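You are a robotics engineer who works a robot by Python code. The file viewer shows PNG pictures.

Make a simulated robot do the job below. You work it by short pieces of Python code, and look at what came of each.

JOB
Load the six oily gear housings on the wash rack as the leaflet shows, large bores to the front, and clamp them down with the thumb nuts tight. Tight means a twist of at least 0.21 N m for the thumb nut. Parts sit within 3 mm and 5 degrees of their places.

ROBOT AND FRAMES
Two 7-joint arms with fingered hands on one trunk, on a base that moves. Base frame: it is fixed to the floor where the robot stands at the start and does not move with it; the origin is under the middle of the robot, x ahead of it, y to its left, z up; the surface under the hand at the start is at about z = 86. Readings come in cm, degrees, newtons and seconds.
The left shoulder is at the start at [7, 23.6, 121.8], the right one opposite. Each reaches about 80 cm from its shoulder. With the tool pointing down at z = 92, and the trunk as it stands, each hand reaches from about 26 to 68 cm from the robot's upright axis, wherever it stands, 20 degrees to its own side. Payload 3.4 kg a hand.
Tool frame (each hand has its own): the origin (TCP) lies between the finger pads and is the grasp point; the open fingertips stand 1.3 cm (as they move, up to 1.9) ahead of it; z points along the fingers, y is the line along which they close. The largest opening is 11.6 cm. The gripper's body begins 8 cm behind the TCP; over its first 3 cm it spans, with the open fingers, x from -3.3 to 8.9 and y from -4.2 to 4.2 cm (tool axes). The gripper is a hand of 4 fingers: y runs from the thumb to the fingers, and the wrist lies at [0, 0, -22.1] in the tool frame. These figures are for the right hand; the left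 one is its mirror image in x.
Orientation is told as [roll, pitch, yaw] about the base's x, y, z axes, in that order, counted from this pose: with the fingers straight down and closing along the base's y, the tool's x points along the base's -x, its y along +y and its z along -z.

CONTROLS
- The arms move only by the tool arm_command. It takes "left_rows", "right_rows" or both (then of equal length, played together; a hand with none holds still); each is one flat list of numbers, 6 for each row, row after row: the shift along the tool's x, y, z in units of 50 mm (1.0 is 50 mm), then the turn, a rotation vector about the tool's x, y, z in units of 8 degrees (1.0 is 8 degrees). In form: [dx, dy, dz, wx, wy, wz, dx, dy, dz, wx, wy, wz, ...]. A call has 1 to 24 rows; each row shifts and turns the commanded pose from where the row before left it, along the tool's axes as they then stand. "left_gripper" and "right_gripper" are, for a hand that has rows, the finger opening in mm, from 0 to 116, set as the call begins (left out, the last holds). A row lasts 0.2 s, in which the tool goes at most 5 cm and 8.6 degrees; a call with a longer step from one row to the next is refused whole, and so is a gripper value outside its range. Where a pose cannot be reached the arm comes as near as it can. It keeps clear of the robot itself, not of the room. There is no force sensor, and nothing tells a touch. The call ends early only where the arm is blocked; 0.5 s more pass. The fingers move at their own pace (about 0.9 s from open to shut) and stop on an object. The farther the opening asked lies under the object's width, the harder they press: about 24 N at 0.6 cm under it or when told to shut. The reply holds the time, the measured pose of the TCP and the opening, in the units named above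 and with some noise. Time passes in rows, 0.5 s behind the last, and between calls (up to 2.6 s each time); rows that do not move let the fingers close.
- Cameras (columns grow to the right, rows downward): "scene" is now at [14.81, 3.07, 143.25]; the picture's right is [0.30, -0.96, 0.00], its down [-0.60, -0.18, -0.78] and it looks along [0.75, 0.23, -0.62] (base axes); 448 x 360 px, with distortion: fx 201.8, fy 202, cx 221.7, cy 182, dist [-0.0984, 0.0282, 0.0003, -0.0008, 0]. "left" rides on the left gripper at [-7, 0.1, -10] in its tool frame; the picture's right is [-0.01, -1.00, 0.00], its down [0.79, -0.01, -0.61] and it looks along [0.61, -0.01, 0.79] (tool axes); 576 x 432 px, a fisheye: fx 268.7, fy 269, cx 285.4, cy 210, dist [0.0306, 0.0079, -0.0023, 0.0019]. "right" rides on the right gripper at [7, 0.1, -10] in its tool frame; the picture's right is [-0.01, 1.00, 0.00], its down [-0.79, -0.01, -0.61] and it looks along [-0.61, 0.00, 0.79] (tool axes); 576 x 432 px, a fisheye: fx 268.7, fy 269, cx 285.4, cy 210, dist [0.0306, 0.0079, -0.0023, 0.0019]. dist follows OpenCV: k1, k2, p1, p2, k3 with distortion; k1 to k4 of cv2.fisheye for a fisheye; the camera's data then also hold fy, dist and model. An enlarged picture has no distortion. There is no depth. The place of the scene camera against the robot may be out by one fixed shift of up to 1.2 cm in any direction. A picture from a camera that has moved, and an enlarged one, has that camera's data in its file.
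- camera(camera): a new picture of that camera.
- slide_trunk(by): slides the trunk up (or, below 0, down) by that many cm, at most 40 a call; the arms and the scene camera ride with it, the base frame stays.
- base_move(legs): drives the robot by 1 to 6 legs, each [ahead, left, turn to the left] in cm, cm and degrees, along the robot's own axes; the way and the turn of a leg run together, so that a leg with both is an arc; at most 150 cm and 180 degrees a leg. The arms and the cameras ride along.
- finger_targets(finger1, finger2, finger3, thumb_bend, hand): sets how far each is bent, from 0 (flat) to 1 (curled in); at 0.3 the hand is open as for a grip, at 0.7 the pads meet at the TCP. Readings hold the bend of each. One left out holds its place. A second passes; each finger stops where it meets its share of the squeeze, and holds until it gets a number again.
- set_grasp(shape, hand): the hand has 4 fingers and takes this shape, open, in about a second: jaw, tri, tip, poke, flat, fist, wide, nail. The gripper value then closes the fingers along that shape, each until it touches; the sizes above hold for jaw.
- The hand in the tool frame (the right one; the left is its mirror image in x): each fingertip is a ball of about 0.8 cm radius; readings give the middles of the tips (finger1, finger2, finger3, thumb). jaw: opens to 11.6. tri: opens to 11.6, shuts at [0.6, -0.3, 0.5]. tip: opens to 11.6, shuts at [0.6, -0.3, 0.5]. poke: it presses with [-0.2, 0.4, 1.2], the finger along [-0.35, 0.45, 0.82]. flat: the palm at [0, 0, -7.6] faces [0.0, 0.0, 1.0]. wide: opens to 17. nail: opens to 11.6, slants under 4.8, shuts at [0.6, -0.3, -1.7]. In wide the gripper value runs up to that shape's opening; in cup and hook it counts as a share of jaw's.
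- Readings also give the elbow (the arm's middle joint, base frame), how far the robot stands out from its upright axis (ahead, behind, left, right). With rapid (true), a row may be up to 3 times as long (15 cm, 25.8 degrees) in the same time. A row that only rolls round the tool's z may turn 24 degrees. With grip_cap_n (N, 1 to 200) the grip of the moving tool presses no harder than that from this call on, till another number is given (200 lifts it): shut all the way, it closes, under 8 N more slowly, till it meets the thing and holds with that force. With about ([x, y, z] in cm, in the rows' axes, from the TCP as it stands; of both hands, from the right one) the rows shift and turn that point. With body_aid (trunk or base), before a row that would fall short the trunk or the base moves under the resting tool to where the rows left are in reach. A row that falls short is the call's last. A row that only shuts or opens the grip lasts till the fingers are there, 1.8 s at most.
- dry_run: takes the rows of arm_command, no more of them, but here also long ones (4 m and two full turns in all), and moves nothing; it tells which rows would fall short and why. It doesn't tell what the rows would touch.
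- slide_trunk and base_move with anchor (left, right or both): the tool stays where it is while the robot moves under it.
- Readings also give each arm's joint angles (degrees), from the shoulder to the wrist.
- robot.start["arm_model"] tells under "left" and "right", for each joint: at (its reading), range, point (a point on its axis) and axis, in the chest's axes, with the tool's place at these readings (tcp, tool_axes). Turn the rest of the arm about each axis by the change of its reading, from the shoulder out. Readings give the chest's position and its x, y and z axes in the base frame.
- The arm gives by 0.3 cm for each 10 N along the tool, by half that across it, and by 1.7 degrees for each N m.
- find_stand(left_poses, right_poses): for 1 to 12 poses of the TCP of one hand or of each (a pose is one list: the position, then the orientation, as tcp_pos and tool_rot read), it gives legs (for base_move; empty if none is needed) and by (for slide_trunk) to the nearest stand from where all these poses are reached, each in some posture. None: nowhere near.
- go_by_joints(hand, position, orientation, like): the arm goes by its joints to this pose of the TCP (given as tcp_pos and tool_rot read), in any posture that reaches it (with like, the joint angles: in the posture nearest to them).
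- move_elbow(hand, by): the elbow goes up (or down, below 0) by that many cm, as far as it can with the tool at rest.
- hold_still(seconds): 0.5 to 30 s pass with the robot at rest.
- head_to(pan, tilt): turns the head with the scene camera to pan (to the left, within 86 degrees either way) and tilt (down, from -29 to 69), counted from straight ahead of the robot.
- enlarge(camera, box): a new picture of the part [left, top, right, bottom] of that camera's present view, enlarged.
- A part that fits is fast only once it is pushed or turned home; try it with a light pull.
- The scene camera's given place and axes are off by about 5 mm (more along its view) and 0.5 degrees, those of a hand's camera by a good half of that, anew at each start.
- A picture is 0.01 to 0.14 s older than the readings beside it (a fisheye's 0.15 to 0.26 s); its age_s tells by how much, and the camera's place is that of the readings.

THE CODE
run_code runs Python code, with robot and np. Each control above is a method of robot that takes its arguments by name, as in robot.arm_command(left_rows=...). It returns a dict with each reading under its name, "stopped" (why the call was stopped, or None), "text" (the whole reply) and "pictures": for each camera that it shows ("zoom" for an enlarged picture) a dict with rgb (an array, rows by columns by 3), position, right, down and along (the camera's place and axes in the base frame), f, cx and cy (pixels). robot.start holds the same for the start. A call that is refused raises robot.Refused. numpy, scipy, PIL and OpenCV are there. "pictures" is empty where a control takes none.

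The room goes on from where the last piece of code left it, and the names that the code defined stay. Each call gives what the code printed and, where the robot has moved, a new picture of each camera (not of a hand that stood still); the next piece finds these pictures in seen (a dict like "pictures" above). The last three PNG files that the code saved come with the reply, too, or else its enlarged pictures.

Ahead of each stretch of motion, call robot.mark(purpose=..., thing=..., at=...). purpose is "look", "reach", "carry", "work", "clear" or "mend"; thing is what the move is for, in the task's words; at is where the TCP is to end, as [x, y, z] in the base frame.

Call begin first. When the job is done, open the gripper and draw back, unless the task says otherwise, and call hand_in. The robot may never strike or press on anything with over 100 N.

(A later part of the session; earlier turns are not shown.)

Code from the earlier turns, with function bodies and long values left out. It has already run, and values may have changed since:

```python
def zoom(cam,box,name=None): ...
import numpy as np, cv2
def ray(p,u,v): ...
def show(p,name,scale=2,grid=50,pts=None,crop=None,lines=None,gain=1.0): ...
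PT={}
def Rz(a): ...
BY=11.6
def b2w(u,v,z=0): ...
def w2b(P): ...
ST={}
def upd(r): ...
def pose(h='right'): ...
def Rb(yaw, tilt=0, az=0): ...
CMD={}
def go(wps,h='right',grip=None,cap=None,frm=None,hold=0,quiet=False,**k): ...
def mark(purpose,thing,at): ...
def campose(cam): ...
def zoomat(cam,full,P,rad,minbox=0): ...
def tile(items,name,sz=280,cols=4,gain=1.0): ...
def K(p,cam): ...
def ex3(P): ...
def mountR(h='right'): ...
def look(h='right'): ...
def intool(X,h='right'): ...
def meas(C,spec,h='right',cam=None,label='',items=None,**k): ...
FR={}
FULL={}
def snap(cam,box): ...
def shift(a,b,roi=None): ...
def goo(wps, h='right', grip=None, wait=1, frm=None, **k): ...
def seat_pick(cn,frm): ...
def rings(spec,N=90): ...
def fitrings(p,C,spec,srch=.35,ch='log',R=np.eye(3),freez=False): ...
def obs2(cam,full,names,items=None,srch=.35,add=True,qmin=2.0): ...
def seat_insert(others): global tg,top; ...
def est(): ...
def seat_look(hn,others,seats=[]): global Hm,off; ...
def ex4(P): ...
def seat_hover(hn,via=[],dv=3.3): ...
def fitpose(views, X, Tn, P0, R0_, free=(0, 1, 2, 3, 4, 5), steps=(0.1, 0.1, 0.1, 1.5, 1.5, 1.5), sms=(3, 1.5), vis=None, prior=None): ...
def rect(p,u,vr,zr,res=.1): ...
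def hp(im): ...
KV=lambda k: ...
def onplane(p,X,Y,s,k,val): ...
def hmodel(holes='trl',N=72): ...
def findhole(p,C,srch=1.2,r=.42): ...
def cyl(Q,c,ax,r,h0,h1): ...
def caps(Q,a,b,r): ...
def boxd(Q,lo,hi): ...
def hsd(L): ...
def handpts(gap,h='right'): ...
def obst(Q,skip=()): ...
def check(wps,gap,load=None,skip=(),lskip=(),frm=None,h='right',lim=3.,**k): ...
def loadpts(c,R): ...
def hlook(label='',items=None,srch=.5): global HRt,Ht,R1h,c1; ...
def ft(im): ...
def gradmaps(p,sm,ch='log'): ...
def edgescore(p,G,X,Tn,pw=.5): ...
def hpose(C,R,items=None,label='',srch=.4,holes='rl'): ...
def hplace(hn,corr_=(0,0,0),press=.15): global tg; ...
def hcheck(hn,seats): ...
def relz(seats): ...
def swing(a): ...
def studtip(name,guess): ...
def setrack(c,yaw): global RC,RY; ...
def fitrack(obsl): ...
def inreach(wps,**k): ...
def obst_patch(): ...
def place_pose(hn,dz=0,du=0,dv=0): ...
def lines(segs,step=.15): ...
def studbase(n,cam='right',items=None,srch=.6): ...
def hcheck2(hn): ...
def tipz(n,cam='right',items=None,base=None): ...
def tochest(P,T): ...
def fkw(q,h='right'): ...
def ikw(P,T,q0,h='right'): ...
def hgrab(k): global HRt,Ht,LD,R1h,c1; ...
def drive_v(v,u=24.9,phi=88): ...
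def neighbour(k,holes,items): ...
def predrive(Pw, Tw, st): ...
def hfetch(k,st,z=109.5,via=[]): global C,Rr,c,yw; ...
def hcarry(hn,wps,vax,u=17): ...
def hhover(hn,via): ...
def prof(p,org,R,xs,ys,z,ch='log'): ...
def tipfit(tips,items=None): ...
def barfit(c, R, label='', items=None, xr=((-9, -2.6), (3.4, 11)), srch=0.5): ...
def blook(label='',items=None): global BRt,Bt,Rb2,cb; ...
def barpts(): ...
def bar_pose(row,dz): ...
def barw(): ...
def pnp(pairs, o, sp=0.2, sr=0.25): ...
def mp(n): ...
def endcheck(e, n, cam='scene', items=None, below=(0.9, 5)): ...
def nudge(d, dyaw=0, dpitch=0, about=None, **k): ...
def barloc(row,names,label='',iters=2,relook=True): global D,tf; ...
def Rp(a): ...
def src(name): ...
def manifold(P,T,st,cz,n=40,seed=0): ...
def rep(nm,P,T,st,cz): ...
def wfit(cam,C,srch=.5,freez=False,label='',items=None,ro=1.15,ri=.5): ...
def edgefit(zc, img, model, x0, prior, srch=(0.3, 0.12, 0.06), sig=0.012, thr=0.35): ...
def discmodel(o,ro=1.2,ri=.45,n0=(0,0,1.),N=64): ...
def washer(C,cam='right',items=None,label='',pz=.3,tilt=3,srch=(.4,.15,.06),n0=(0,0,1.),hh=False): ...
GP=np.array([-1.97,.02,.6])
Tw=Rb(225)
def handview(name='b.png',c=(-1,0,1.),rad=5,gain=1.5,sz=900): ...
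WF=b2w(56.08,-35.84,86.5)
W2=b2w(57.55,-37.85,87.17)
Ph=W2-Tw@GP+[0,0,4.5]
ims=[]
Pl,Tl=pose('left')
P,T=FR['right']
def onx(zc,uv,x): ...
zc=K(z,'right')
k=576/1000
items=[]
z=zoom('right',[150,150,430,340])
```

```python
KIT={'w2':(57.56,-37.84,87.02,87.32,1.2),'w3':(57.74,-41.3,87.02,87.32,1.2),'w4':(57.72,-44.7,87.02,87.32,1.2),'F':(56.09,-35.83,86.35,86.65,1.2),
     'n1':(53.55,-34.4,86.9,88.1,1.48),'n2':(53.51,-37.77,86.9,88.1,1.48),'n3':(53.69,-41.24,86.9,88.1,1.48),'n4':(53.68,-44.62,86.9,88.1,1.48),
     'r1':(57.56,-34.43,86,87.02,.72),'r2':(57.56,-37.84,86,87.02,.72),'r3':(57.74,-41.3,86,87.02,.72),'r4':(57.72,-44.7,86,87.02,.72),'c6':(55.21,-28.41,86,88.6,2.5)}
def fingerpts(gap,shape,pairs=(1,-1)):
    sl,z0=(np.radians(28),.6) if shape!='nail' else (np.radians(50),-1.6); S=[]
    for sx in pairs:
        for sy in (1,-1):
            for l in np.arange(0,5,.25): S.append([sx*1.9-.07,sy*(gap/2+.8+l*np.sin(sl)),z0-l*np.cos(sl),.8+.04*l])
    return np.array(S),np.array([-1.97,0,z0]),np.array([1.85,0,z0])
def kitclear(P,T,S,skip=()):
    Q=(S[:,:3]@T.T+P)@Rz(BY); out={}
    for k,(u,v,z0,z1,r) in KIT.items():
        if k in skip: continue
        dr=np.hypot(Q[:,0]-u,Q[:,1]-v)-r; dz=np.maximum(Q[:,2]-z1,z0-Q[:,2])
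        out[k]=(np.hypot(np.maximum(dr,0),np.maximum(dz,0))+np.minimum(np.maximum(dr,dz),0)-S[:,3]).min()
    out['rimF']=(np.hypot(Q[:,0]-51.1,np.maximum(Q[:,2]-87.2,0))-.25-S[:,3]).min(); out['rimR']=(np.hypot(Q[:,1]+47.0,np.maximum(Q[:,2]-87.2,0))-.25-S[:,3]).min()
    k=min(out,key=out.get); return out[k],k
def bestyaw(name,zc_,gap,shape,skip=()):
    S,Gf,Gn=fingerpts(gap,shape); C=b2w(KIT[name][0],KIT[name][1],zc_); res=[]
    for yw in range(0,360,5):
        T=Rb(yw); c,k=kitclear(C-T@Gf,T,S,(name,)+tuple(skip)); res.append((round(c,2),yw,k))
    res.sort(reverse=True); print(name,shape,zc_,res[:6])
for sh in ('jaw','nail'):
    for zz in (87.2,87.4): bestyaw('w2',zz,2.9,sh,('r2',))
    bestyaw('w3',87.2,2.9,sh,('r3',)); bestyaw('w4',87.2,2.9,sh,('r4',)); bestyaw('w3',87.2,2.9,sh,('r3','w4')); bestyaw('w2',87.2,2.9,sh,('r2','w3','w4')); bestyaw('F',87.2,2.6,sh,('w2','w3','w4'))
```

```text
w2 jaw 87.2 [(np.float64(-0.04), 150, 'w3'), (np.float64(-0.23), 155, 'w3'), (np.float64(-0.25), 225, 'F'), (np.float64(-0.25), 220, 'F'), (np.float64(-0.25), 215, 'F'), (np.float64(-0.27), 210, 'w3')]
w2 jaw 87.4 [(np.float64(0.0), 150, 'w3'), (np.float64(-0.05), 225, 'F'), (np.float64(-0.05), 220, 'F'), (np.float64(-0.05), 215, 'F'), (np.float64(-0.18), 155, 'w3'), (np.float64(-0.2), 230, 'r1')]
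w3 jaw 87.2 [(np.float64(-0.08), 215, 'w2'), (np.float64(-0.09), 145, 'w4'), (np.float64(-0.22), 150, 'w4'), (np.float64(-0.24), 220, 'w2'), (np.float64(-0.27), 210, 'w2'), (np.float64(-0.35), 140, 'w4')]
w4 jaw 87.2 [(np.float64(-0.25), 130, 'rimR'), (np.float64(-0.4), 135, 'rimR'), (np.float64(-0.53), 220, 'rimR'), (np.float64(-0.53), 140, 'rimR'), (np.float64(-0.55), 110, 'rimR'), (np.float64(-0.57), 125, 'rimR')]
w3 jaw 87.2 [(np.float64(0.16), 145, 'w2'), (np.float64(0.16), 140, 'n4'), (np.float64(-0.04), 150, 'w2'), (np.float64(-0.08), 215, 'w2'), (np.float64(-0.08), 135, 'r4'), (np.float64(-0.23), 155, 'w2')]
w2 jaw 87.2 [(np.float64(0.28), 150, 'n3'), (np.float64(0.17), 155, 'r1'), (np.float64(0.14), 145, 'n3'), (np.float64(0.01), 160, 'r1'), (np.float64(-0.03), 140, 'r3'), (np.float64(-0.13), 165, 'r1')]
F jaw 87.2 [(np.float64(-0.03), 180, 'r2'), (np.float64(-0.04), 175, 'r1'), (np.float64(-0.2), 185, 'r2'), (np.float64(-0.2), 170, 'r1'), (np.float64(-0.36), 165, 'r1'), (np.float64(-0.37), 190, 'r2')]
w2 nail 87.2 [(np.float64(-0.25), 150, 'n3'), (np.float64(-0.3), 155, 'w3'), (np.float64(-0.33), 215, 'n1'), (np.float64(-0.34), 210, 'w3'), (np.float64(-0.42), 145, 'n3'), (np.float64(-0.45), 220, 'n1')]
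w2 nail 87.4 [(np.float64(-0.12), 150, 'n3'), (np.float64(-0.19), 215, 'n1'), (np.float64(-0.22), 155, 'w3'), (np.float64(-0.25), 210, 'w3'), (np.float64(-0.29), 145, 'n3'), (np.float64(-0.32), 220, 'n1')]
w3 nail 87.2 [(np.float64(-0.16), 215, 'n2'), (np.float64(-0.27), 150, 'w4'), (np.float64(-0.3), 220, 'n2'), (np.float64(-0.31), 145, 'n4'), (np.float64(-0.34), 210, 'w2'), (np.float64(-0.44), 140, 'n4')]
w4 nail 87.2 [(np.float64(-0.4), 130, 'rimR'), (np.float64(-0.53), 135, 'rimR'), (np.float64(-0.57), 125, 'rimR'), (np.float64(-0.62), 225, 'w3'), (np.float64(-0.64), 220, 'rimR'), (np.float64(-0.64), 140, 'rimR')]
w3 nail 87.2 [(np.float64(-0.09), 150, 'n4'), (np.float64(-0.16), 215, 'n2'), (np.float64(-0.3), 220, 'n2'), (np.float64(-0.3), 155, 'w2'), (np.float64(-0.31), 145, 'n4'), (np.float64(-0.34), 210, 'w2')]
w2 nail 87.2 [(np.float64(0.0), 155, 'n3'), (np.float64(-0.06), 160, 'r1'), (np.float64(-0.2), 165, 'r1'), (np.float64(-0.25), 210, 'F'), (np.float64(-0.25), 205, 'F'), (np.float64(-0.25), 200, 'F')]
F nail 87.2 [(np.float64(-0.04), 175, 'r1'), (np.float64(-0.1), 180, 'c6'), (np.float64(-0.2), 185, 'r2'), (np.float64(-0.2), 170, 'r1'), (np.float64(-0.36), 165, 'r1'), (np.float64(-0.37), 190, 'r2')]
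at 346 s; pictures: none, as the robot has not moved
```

```python
def bend(g): return .7-g*.4/11.6
def ft(far=None,near=None,**k):
    a=dict(k)
    if far is not None: a.update(finger2=bend(far),finger3=bend(far))
    if near is not None: a.update(finger1=bend(near),thumb_bend=bend(near))
    r=upd(robot.finger_targets(hand='right',**a)); print('t=%.1f'%ST['time'],'gap',ST['right_finger_gap'],'bend',ST['right_bend'],'tips',ST['right_fingertips'],r.get('stopped')); return r
W2=b2w(57.5,-37.87,87.2); Tw=Rb(147); Ph=W2-Tw@GP+[0,0,2.3]
print(w2b(Ph),w2b(CMD['right'][0]))
mark('reach','washer',Ph)
if inreach([(Ph,Tw)]):
    go([(Ph,Tw)],frm=CMD['right'])
    ft(far=2.95,near=1.2); look()
    items=[]; Cw,nw=washer(W2,label='w2',items=items,tilt=.3); handview()
```

```text
[ 59.16 -38.93  90.1 ] [ 58.93 -36.44  89.77]
dry 13 rows: every row is in reach
13 rows; err [-0.03 -0.17  0.05]
t=348.7 right tcp [ 65.75 -26.4   90.15] bench [ 59.1  -39.08  90.15] rot [ -0.1   0.  147.4] gap 3.45 q [  30   87  -87  127 -136   49   88] elbow [ 76. -53. 134.] chest z 137.15
t=350.0 gap 2.69 bend [0.64, 0.64, 0.64, 0.48] tips [[1.87, 2.14, -1.35], [-1.96, 2.26, -1.42], [-1.88, -2.11, -1.43], [1.76, -2.02, -1.05]] None
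washer w2 [ 57.44 -37.95  87.2 ] in tool [-2.05  0.06  2.76] tilt [ 0.2 -0.2] [] inliers 0.98 rms 0.005
at 350 s; pictures: scene, right, b.png
```

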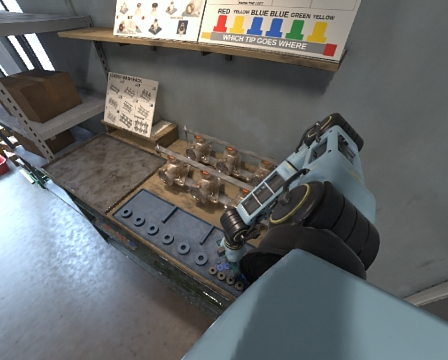

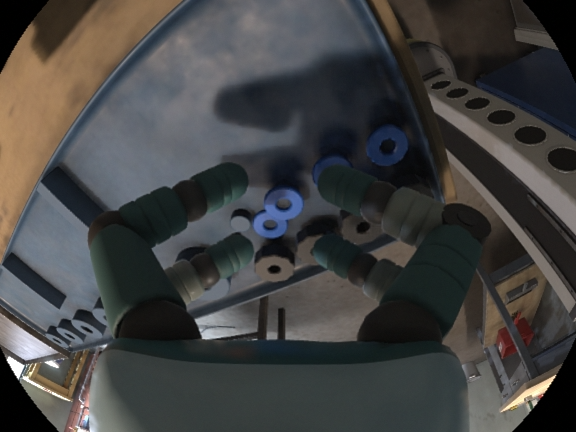

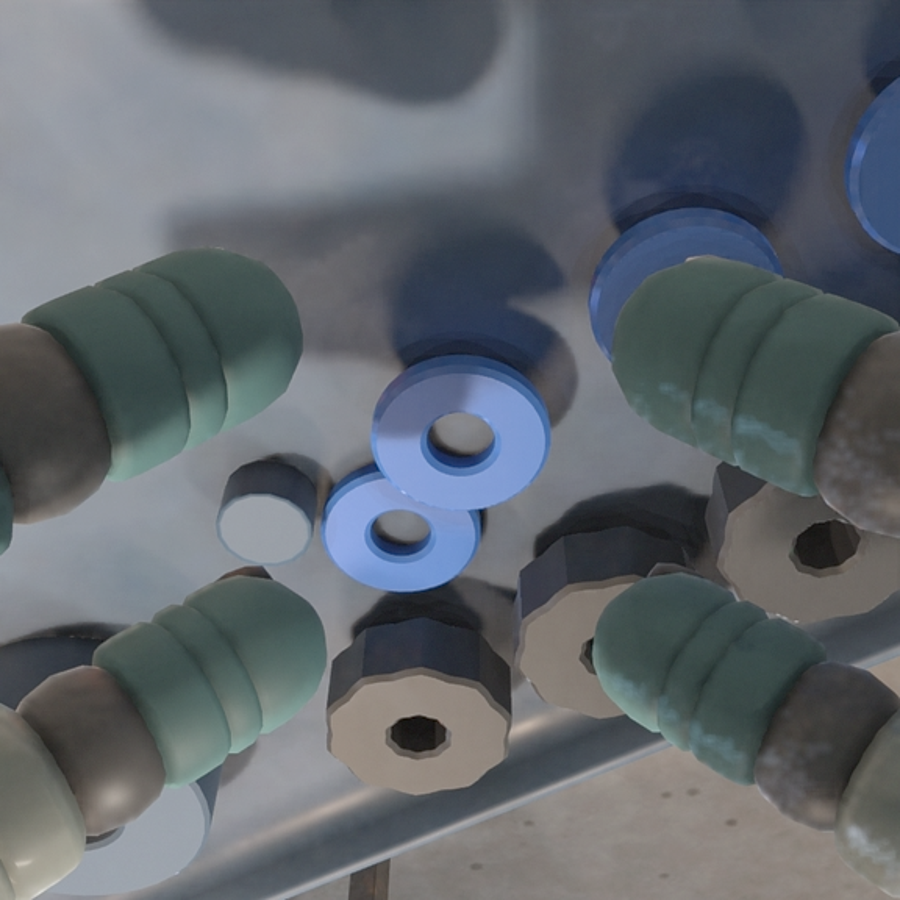

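```python
r=upd(robot.camera(camera='right')); print(ST['time'],ST['right_finger_gap'],ST['right_bend'],ST['right_fingertips'],ST['right_shape']); print(r['text'][:300])
look(); handview()
```

```text
350.0 2.69 [0.64, 0.64, 0.64, 0.48] [[1.87, 2.14, -1.35], [-1.96, 2.26, -1.42], [-1.88, -2.11, -1.43], [1.76, -2.02, -1.05]] fingers
taken
at 350 s; pictures: b.png
```

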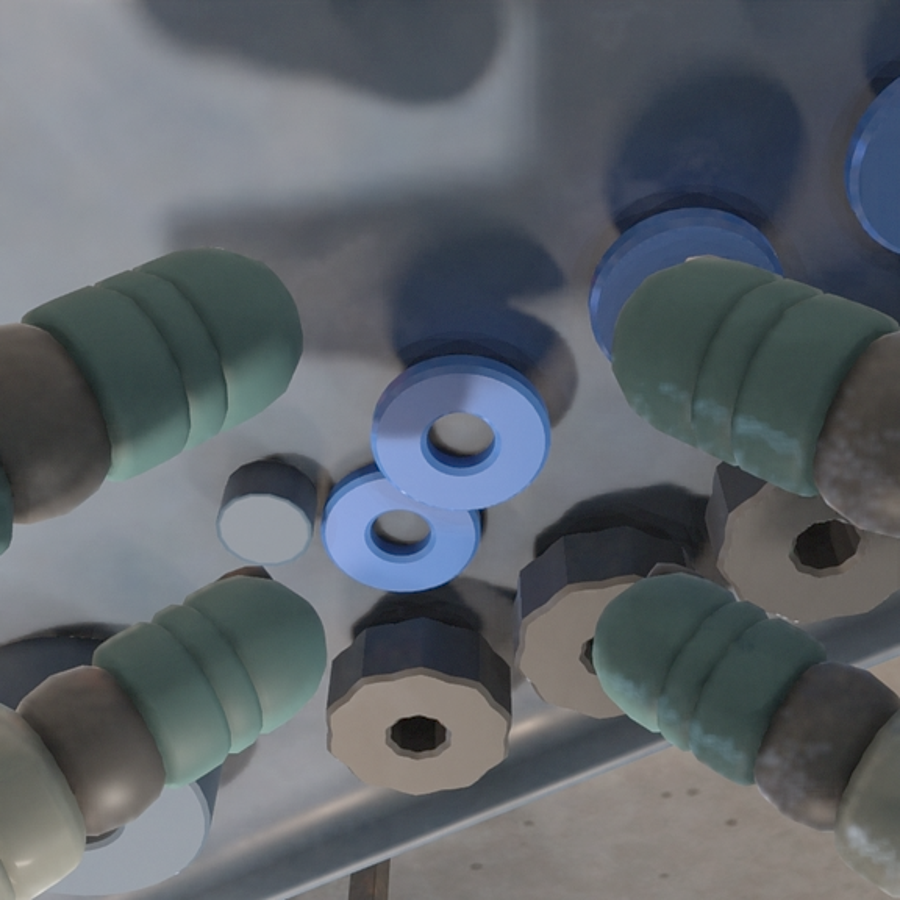

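```python
Ph=Cw-Tw@GP+[0,0,1.5]
mark('reach','washer',Ph)
go([(Ph,Tw)],frm=FR['right'],cap=200)
ft(far=2.95,near=1.2); look()
items=[]; Cw,nw=washer(Cw,label='w2',items=items,tilt=.3); handview()
```

```text
1 rows; err [-0.02  0.11  0.21]
t=350.9 right tcp [ 65.72 -26.22  89.51] bench [ 59.11 -38.9   89.51] rot [ -0.1   0.  146.9] gap 0.99 q [  29   86  -88  126 -136   49   88] elbow [ 76. -53. 133.] chest z 137.15
t=352.3 gap 1.22 bend [0.69, 0.61, 0.6, 0.65] tips [[1.89, 1.06, 0.24], [-1.95, 2.26, 0.39], [-1.87, -2.14, 0.31], [1.82, -1.61, 0.51]] None
washer w2 [ 57.47 -37.86  87.27] in tool [-1.99  0.04  2.06] tilt [ 0.2 -0.2] [] inliers 0.94 rms 0.005
at 352 s; pictures: scene, right, b.png
```

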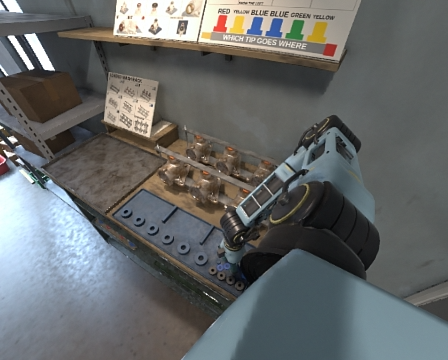

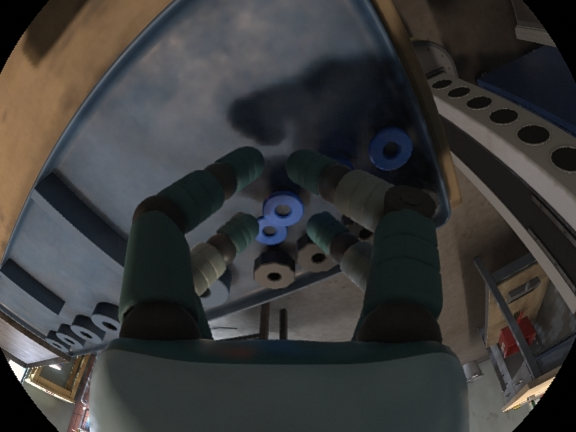

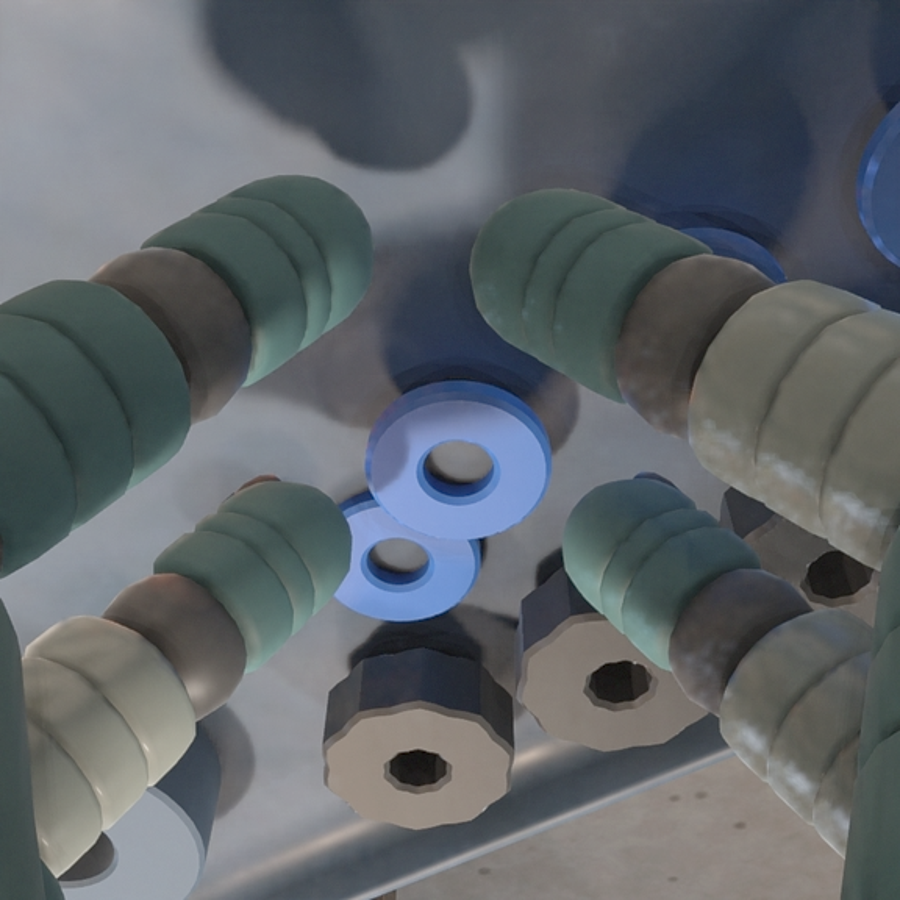

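```python
def tipsfit(items=None,xs=(-1.97,),guess=None,arc=(-20,115)):
    # the middles of the far (and near) tips in the tool, from their outlines
    P,T=FR['right']; out=[]; rd=np.array(ST['right_fingertips'])
    for x_ in xs:
        for sy in (1,-1):
            t=rd[{(1,1):0,(-1,1):1,(-1,-1):2,(1,-1):3}[(int(np.sign(x_)),sy)]]; y0=t[1] if guess is None else sy*guess
            z=zoomat('right',FULL['right'],P+T@[x_,y0,.5],1.6); zc=K(z,'right'); a=z['rgb'].astype(float); img=(a[...,1]-(a[...,0]+a[...,2])/2)/(a.mean(2)+15)*150; o=np.array(zc['position'])
            def m(p):
                C=P+T@[x_,p[0],p[1]]; d=(C-o)/np.linalg.norm(C-o); e1=-sy*T[:,1]; e1=e1-d*(e1@d); e1/=np.linalg.norm(e1); e2=np.cross(d,e1); e2*=np.sign(e2@T[:,0])
                an=np.radians(np.linspace(*arc,40)); D_=np.cos(an)[:,None]*e1+np.sin(an)[:,None]*e2
                return C+p[2]*D_,(D_,np.cross(d,D_)),np.ones(40)
            p,g=edgefit(zc,img,m,np.array([y0,t[2]+.1,.8]),np.array([1,1,.01]),srch=(.45,.15,.06)); out.append([x_,p[0],p[1]])
            if items is not None: items.append((z,g,'tip'))
    out=np.array(out); print('tips',out.round(2).tolist(),'gap %.2f middle %.2f'%(out[0,1]-out[1,1]-1.6,(out[0,1]+out[1,1])/2)); return out
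r=upd(robot.camera(camera='right')); look(); items=[]; tp=tipsfit(items,xs=(-1.97,1.85)); tile(items,'a.png',sz=300,gain=1.5); print(ST['right_fingertips'])
Cw,nw=washer(Cw,label='w2',tilt=.3)
```

```text
tips [[-1.97, 2.06, 0.37], [-1.97, -2.01, 0.42], [1.85, 1.01, 0.02], [1.85, -1.5, 0.44]] gap 2.47 middle 0.03
[[1.89, 1.06, 0.24], [-1.95, 2.26, 0.39], [-1.87, -2.14, 0.31], [1.82, -1.61, 0.51]]
washer w2 [ 57.47 -37.85  87.27] in tool [-2.    0.04  2.07] tilt [ 0.4 -0.3] [] inliers 0.97 rms 0.005
at 352 s; pictures: a.png
```

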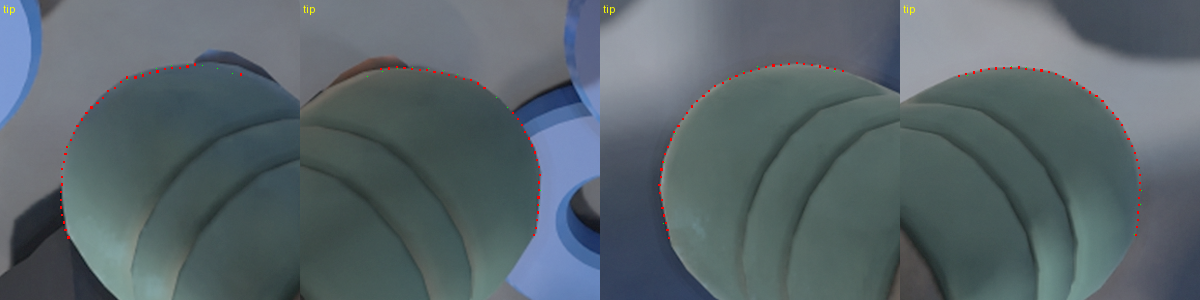

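```python
ft(far=3.35); look(); tp=tipsfit(); Cw,nw=washer(Cw,label='w2',tilt=.3)
g_=tp[0,1]-tp[1,1]-1.6
if 2.7<g_<3.2:
    Gp=tp.mean(0); Pw=Cw+[0,0,.06]-Tw@Gp
    go([(Pw,Tw)],frm=FR['right'],v=1.); look(); tp=tipsfit(); Cw,nw=washer(Cw,label='w2',tilt=3); handview()
```

```text
t=353.3 gap 1.54 bend [0.65, 0.58, 0.58, 0.65] tips [[1.87, 1.48, 0.48], [-1.92, 2.47, 0.42], [-1.86, -2.53, 0.49], [1.82, -1.61, 0.51]] None
tips [[-1.97, 2.54, 0.58], [-1.97, -2.48, 0.63]] gap 3.43 middle 0.03
washer w2 [ 57.48 -37.86  87.27] in tool [-1.99  0.04  2.07] tilt [ 0.2 -0.2] [] inliers 0.93 rms 0.005
at 353 s; pictures: scene, right, 1070_zoom.png, 1071_zoom.png, 1072_zoom.png
```

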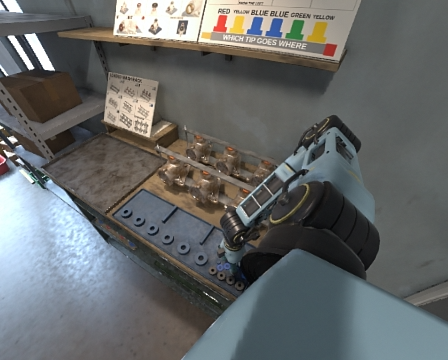

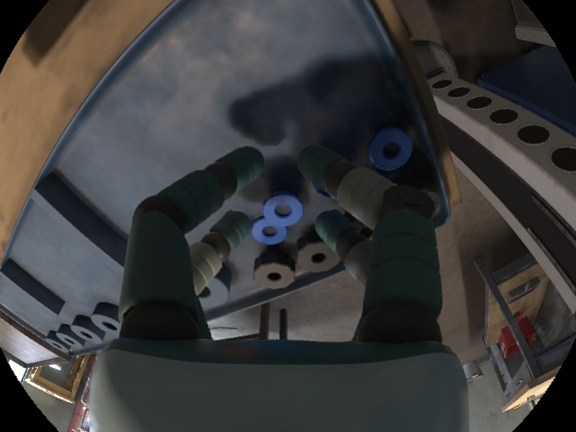

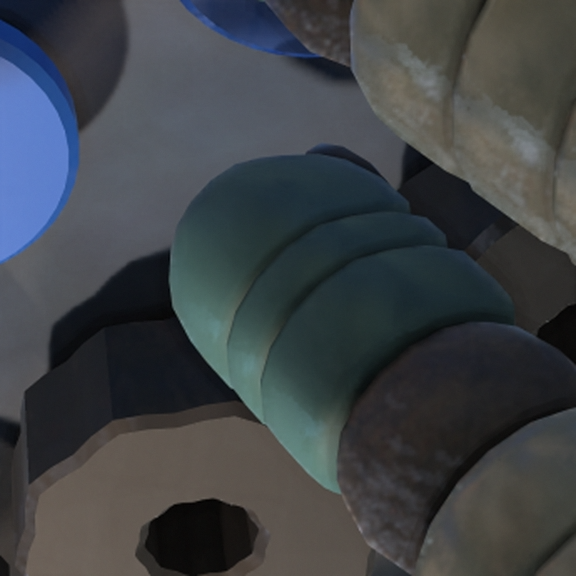

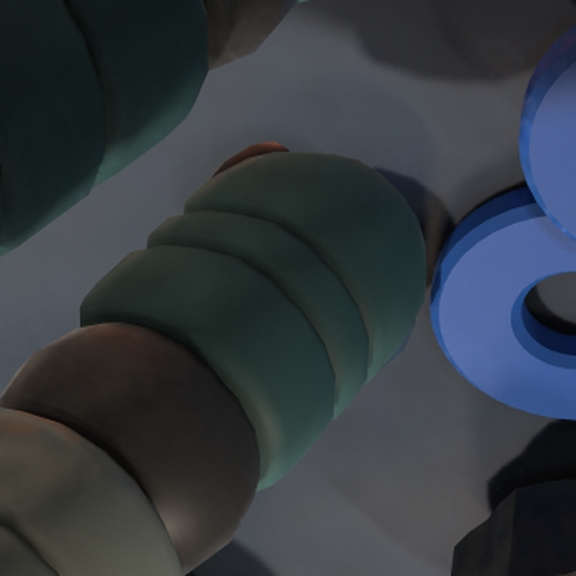

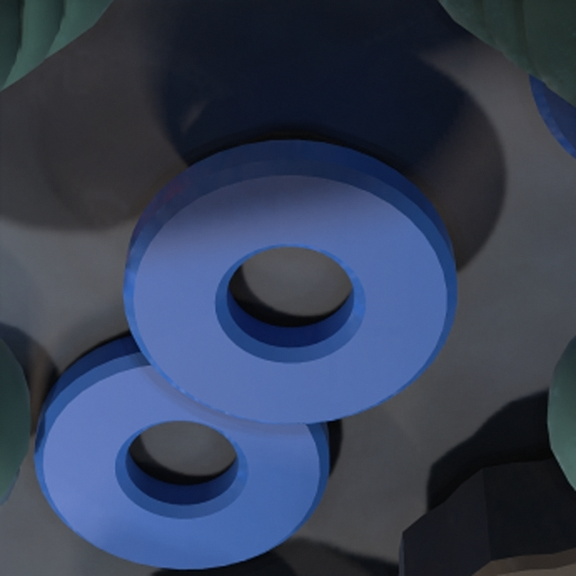

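```python
Gp=np.array([-1.97,.03,.56]); Pw=Cw+[0,0,.06]-Tw@Gp
go([(Pw,Tw)],frm=FR['right'],v=1.)
ft(far=2.55); look(); tp=tipsfit(); items=[]; Cw,nw=washer(Cw,label='w2',tilt=3,items=items); handview(c=(-1.9,0,.6),rad=3.6)
```

```text
3 rows; err [ 0.1  -0.1   0.12]
t=354.4 right tcp [ 65.86 -26.32  88.01] bench [ 59.22 -39.03  88.01] rot [  0.    0.  146.9] gap 1.54 q [  28   84  -88  122 -137   48   89] elbow [ 75. -53. 132.] chest z 137.15
t=355.4 gap 1.54 bend [0.65, 0.61, 0.61, 0.65] tips [[1.87, 1.48, 0.48], [-1.91, 2.18, 0.4], [-1.93, -2.06, 0.49], [1.82, -1.61, 0.51]] None
tips [[-1.97, 2.18, 0.6], [-1.97, -2.11, 0.63]] gap 2.69 middle 0.03
washer w2 [ 57.41 -37.86  87.32] in tool [-1.99  0.06  0.64] tilt [ 0.5 -0.4] [] inliers 0.91 rms 0.006
at 355 s; pictures: scene, right, b.png
```

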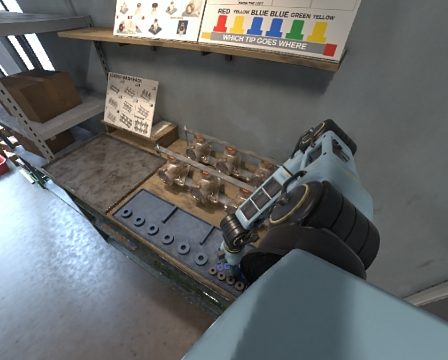

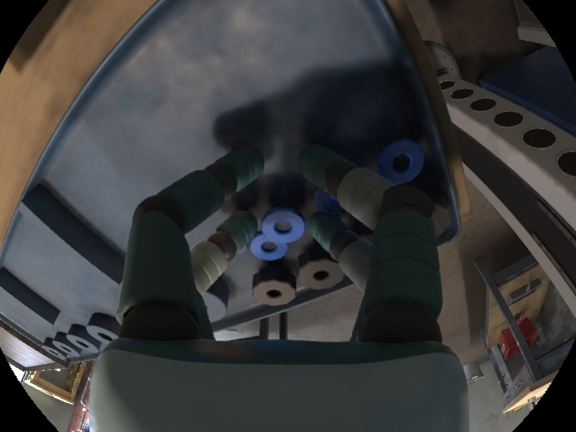

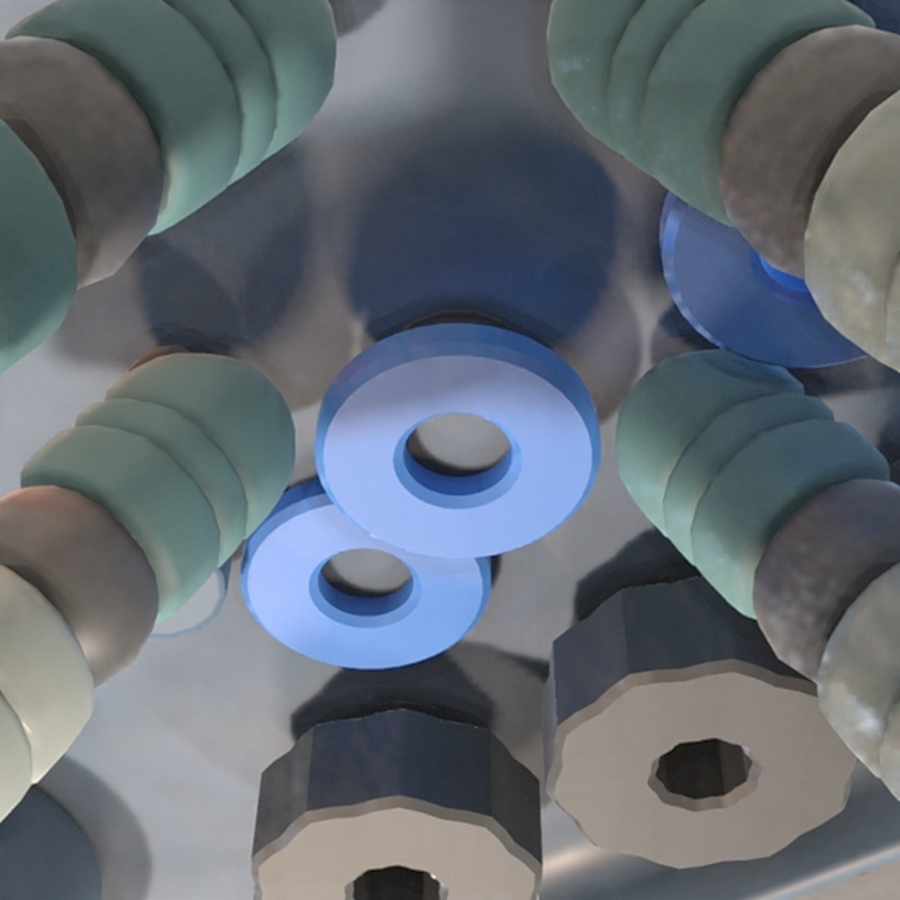

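```python
ft(far=2.1); look(); tp=tipsfit(); items=[]; Cw,nw=washer(Cw,label='w2',tilt=10,items=items); handview(c=(-1.9,0,.6),rad=3.6)
```

```text
t=356.3 gap 1.54 bend [0.65, 0.62, 0.62, 0.65] tips [[1.87, 1.48, 0.48], [-1.9, 1.97, 0.38], [-1.94, -1.96, 0.46], [1.82, -1.61, 0.51]] None
tips [[-1.97, 2.05, 0.57], [-1.97, -1.95, 0.59]] gap 2.40 middle 0.05
washer w2 [ 57.38 -37.86  87.28] in tool [-2.02  0.06  0.68] tilt [ 0.6 -0.5] [] inliers 0.88 rms 0.007
at 356 s; pictures: scene, b.png
```

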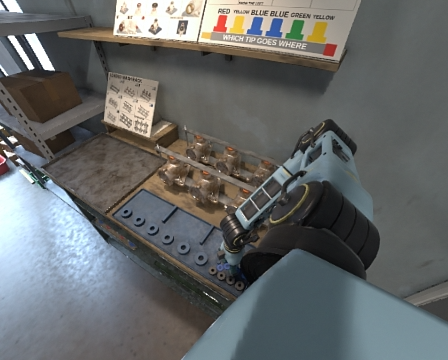

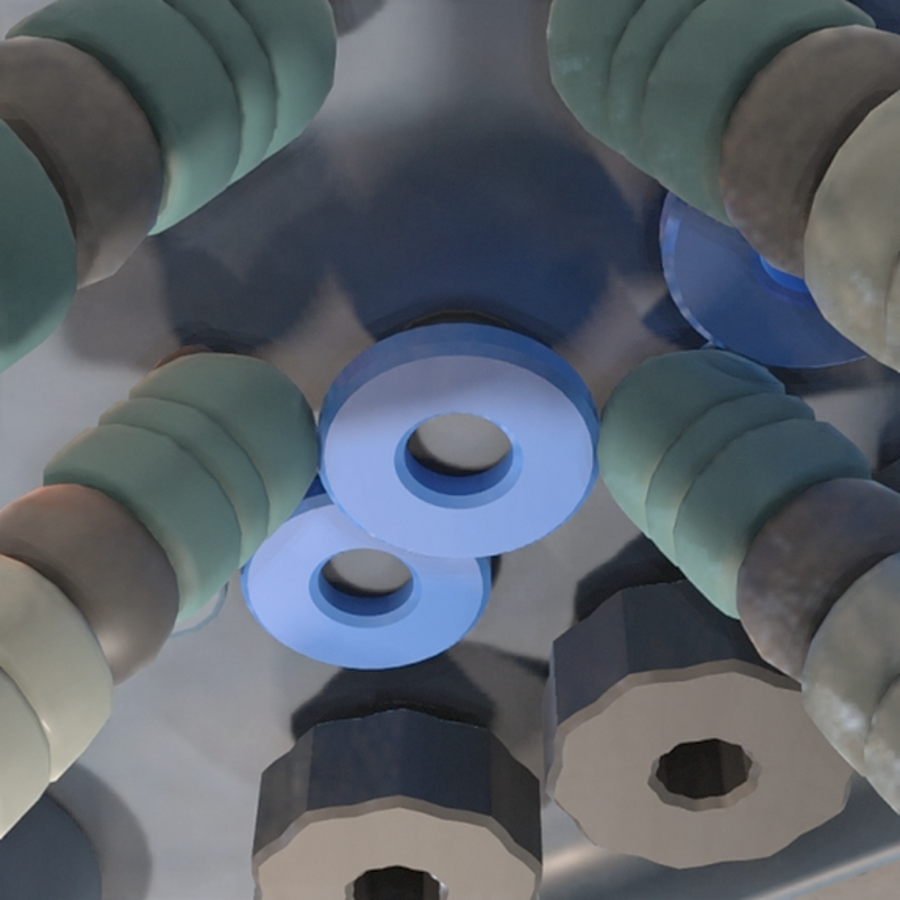

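```python
mark('carry','washer',CMD['right'][0]+[0,0,.5])
go([(CMD['right'][0]+[0,0,.5],Tw)],frm=CMD['right'],v=.25)
look(); tp=tipsfit(); items=[]; Cw,nw=washer(FR['right'][0]+FR['right'][1]@[-2,.06,.66],label='w2',tilt=10,items=items); handview(c=(-1.9,0,.6),rad=3.6)
```

```text
4 rows; err [-0.01 -0.17  0.06]
t=357.5 right tcp [ 65.75 -26.39  88.45] bench [ 59.1  -39.07  88.45] rot [ -0.1   0.  146.9] gap 1.54 q [  28   85  -88  123 -137   48   89] elbow [ 75. -53. 133.] chest z 137.15
tips [[-1.97, 2.02, 0.58], [-1.97, -1.93, 0.62]] gap 2.35 middle 0.05
washer w2 [ 57.5  -37.79  87.28] in tool [-1.94  0.06  1.04] tilt [ 0.4 -0.4] [] inliers 0.91 rms 0.006
at 357 s; pictures: scene, right, b.png
```

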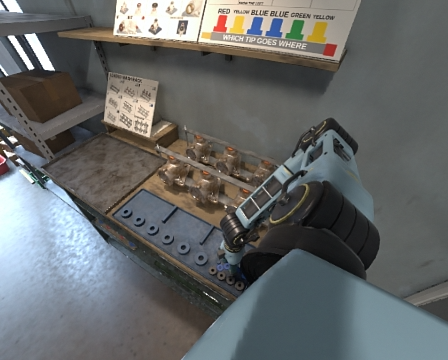

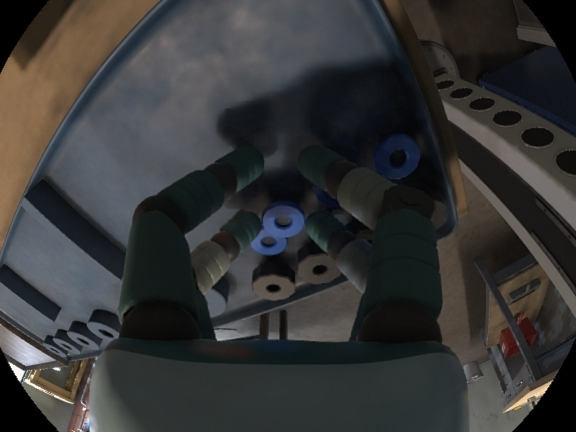

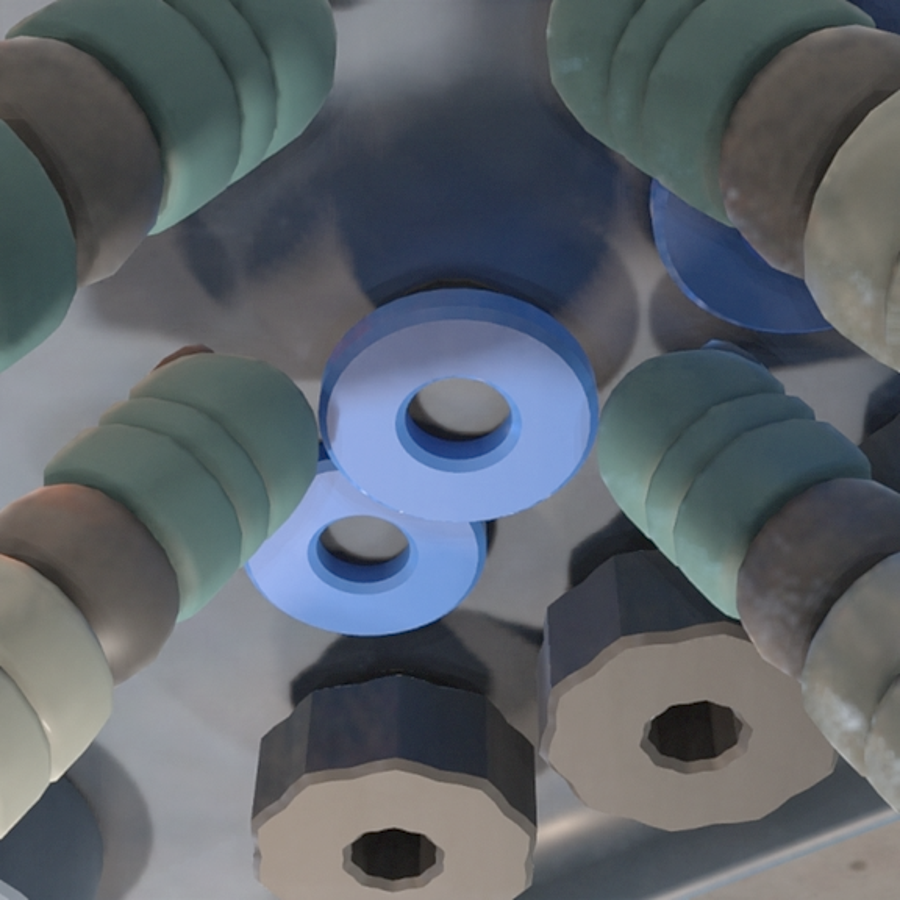

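```python
mark('mend','washer',CMD['right'][0]-[0,0,.5])
go([(CMD['right'][0]-[0,0,.5],Tw)],frm=CMD['right'],v=.25)
look(); Cw,nw=washer(Cw,label='w2',tilt=3)
ft(far=1.7); look(); tp=tipsfit(); items=[]; Cw,nw=washer(Cw,label='w2',tilt=10,items=items); handview(c=(-1.9,0,.6),rad=3.6)
```

```text
4 rows; err [-0.02 -0.01  0.1 ]
t=358.7 right tcp [ 65.74 -26.23  87.99] bench [ 59.12 -38.91  87.99] rot [ -0.1   0.  146.9] gap 1.54 q [  28   84  -88  122 -137   48   89] elbow [ 75. -53. 132.] chest z 137.15
washer w2 [ 57.45 -37.95  87.29] in tool [-1.94  0.08  0.71] tilt [ 0.5 -0.5] [] inliers 0.90 rms 0.007
t=359.7 gap 1.54 bend [0.65, 0.64, 0.63, 0.65] tips [[1.87, 1.48, 0.48], [-1.91, 1.72, 0.57], [-1.9, -1.78, 0.49], [1.82, -1.61, 0.51]] None
tips [[-1.97, 1.82, 0.67], [-1.97, -1.83, 0.61]] gap 2.05 middle -0.00
washer w2 [ 57.44 -37.88  87.39] in tool [-1.99  0.02  0.64] tilt [-0.1 -0.9] [] inliers 0.71 rms 0.006
at 360 s; pictures: scene, right, b.png
```

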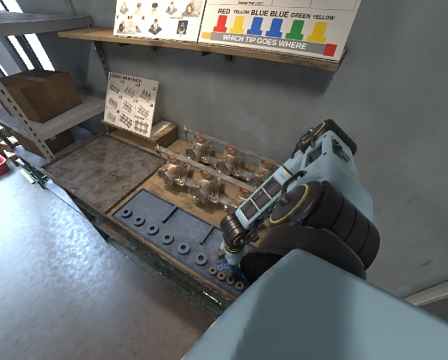

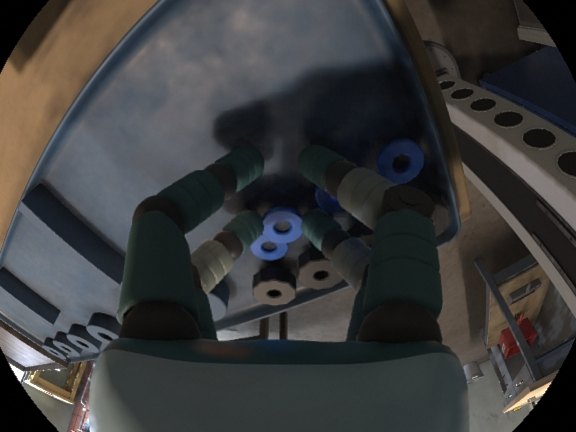

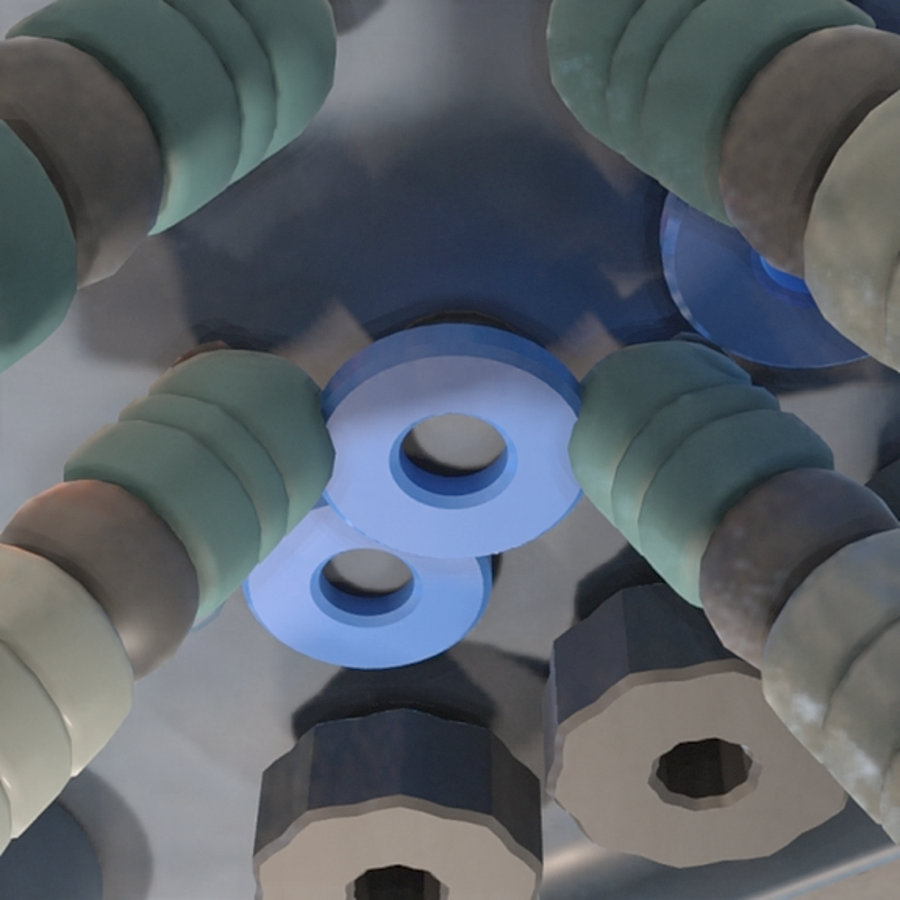

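```python
mark('carry','washer',CMD['right'][0]+[0,0,.6])
go([(CMD['right'][0]+[0,0,.6],Tw)],frm=CMD['right'],v=.3)
look(); tp=tipsfit(); items=[]; Cw,nw=washer(FR['right'][0]+FR['right'][1]@[-2,.02,.66],label='w2',tilt=10,items=items); handview(c=(-1.9,0,.6),rad=3.6)
```

```text
4 rows; err [-0.07 -0.13  0.15]
t=360.8 right tcp [ 65.69 -26.35  88.64] bench [ 59.05 -39.02  88.64] rot [ -0.1   0.  146.9] gap 1.54 q [  28   85  -88  124 -137   48   89] elbow [ 75. -53. 132.] chest z 137.15
tips [[-1.97, 1.77, 0.54], [-1.97, -1.78, 0.56]] gap 1.95 middle -0.01
washer w2 [ 57.39 -37.84  87.93] in tool [-1.99  0.03  0.64] tilt [-1.6 -2. ] [] inliers 0.65 rms 0.007
at 361 s; pictures: scene, right, b.png
```

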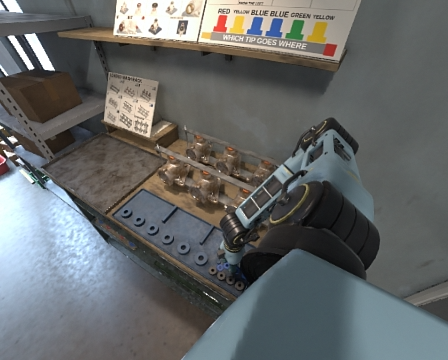

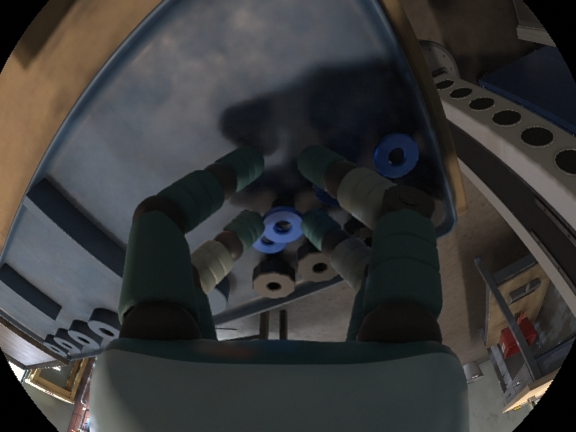

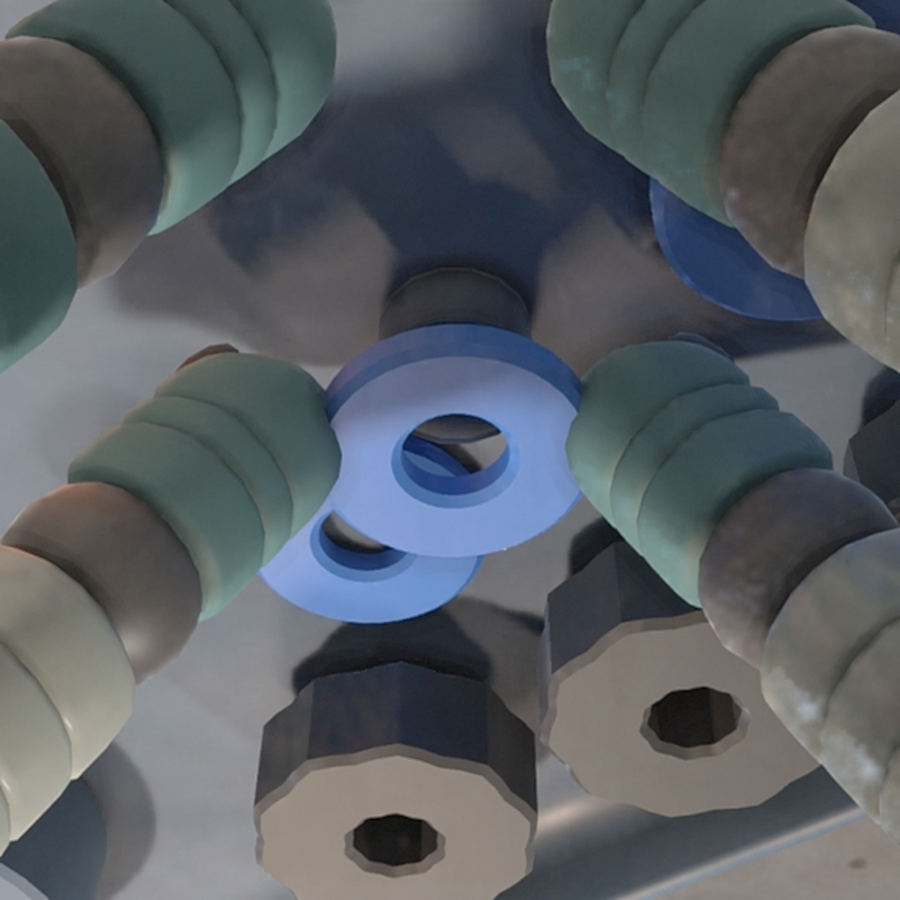

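```python
Wt=intool(Cw)
def over(n,h,T,G=None): return PT['t'+n]+[0,0,h]-T@(Wt if G is None else G),T
Ps,Ts=over('FR',2.6,Tw); P0=CMD['right'][0]
wps=[(P0+[0,0,3.5],None,2),(b2w(68,-42,101),None),(Ps+b2w(-5,0,1.2),Ts),(Ps,Ts,2.5)]
check(wps,2.0,load=np.array([Wt+[1.2*np.cos(a),1.2*np.sin(a),.15] for a in np.arange(0,6.3,.5)]),skip=('kit',))
if inreach(wps):
    mark('carry','washer',Ps)
    go(wps,frm=CMD['right']); look(); Cw,nw=washer(FR['right'][0]+FR['right'][1]@Wt,label='held',tilt=10); handview(c=(-1.5,0,3),rad=5,gain=1.2)
```

```text
clearance: {'hand-studFR': (2.0, [83.0, -43.0, 108.0]), 'hand-F': (2.5, [83.0, -43.0, 108.0]), 'load-studFR': (2.3, [83.0, -43.0, 108.0]), 'load-F': (3.0, [83.0, -43.0, 108.0])}
dry 13 rows: every row is in reach
13 rows; err [-0.09 -0.06 -0.06]
t=364.0 right tcp [ 89.71 -25.94 108.21] bench [ 82.66 -43.45 108.21] rot [  0.3  -0.4 147. ] gap 1.54 q [ 43 129 -82 113 -72  52  11] elbow [ 71. -65. 148.] chest z 137.13
washer held [ 81.18 -42.4  107.57] in tool [-1.96  0.03  0.63] tilt [-1.  -1.8] [] inliers 0.65 rms 0.005
at 364 s; pictures: scene, right, b.png
```

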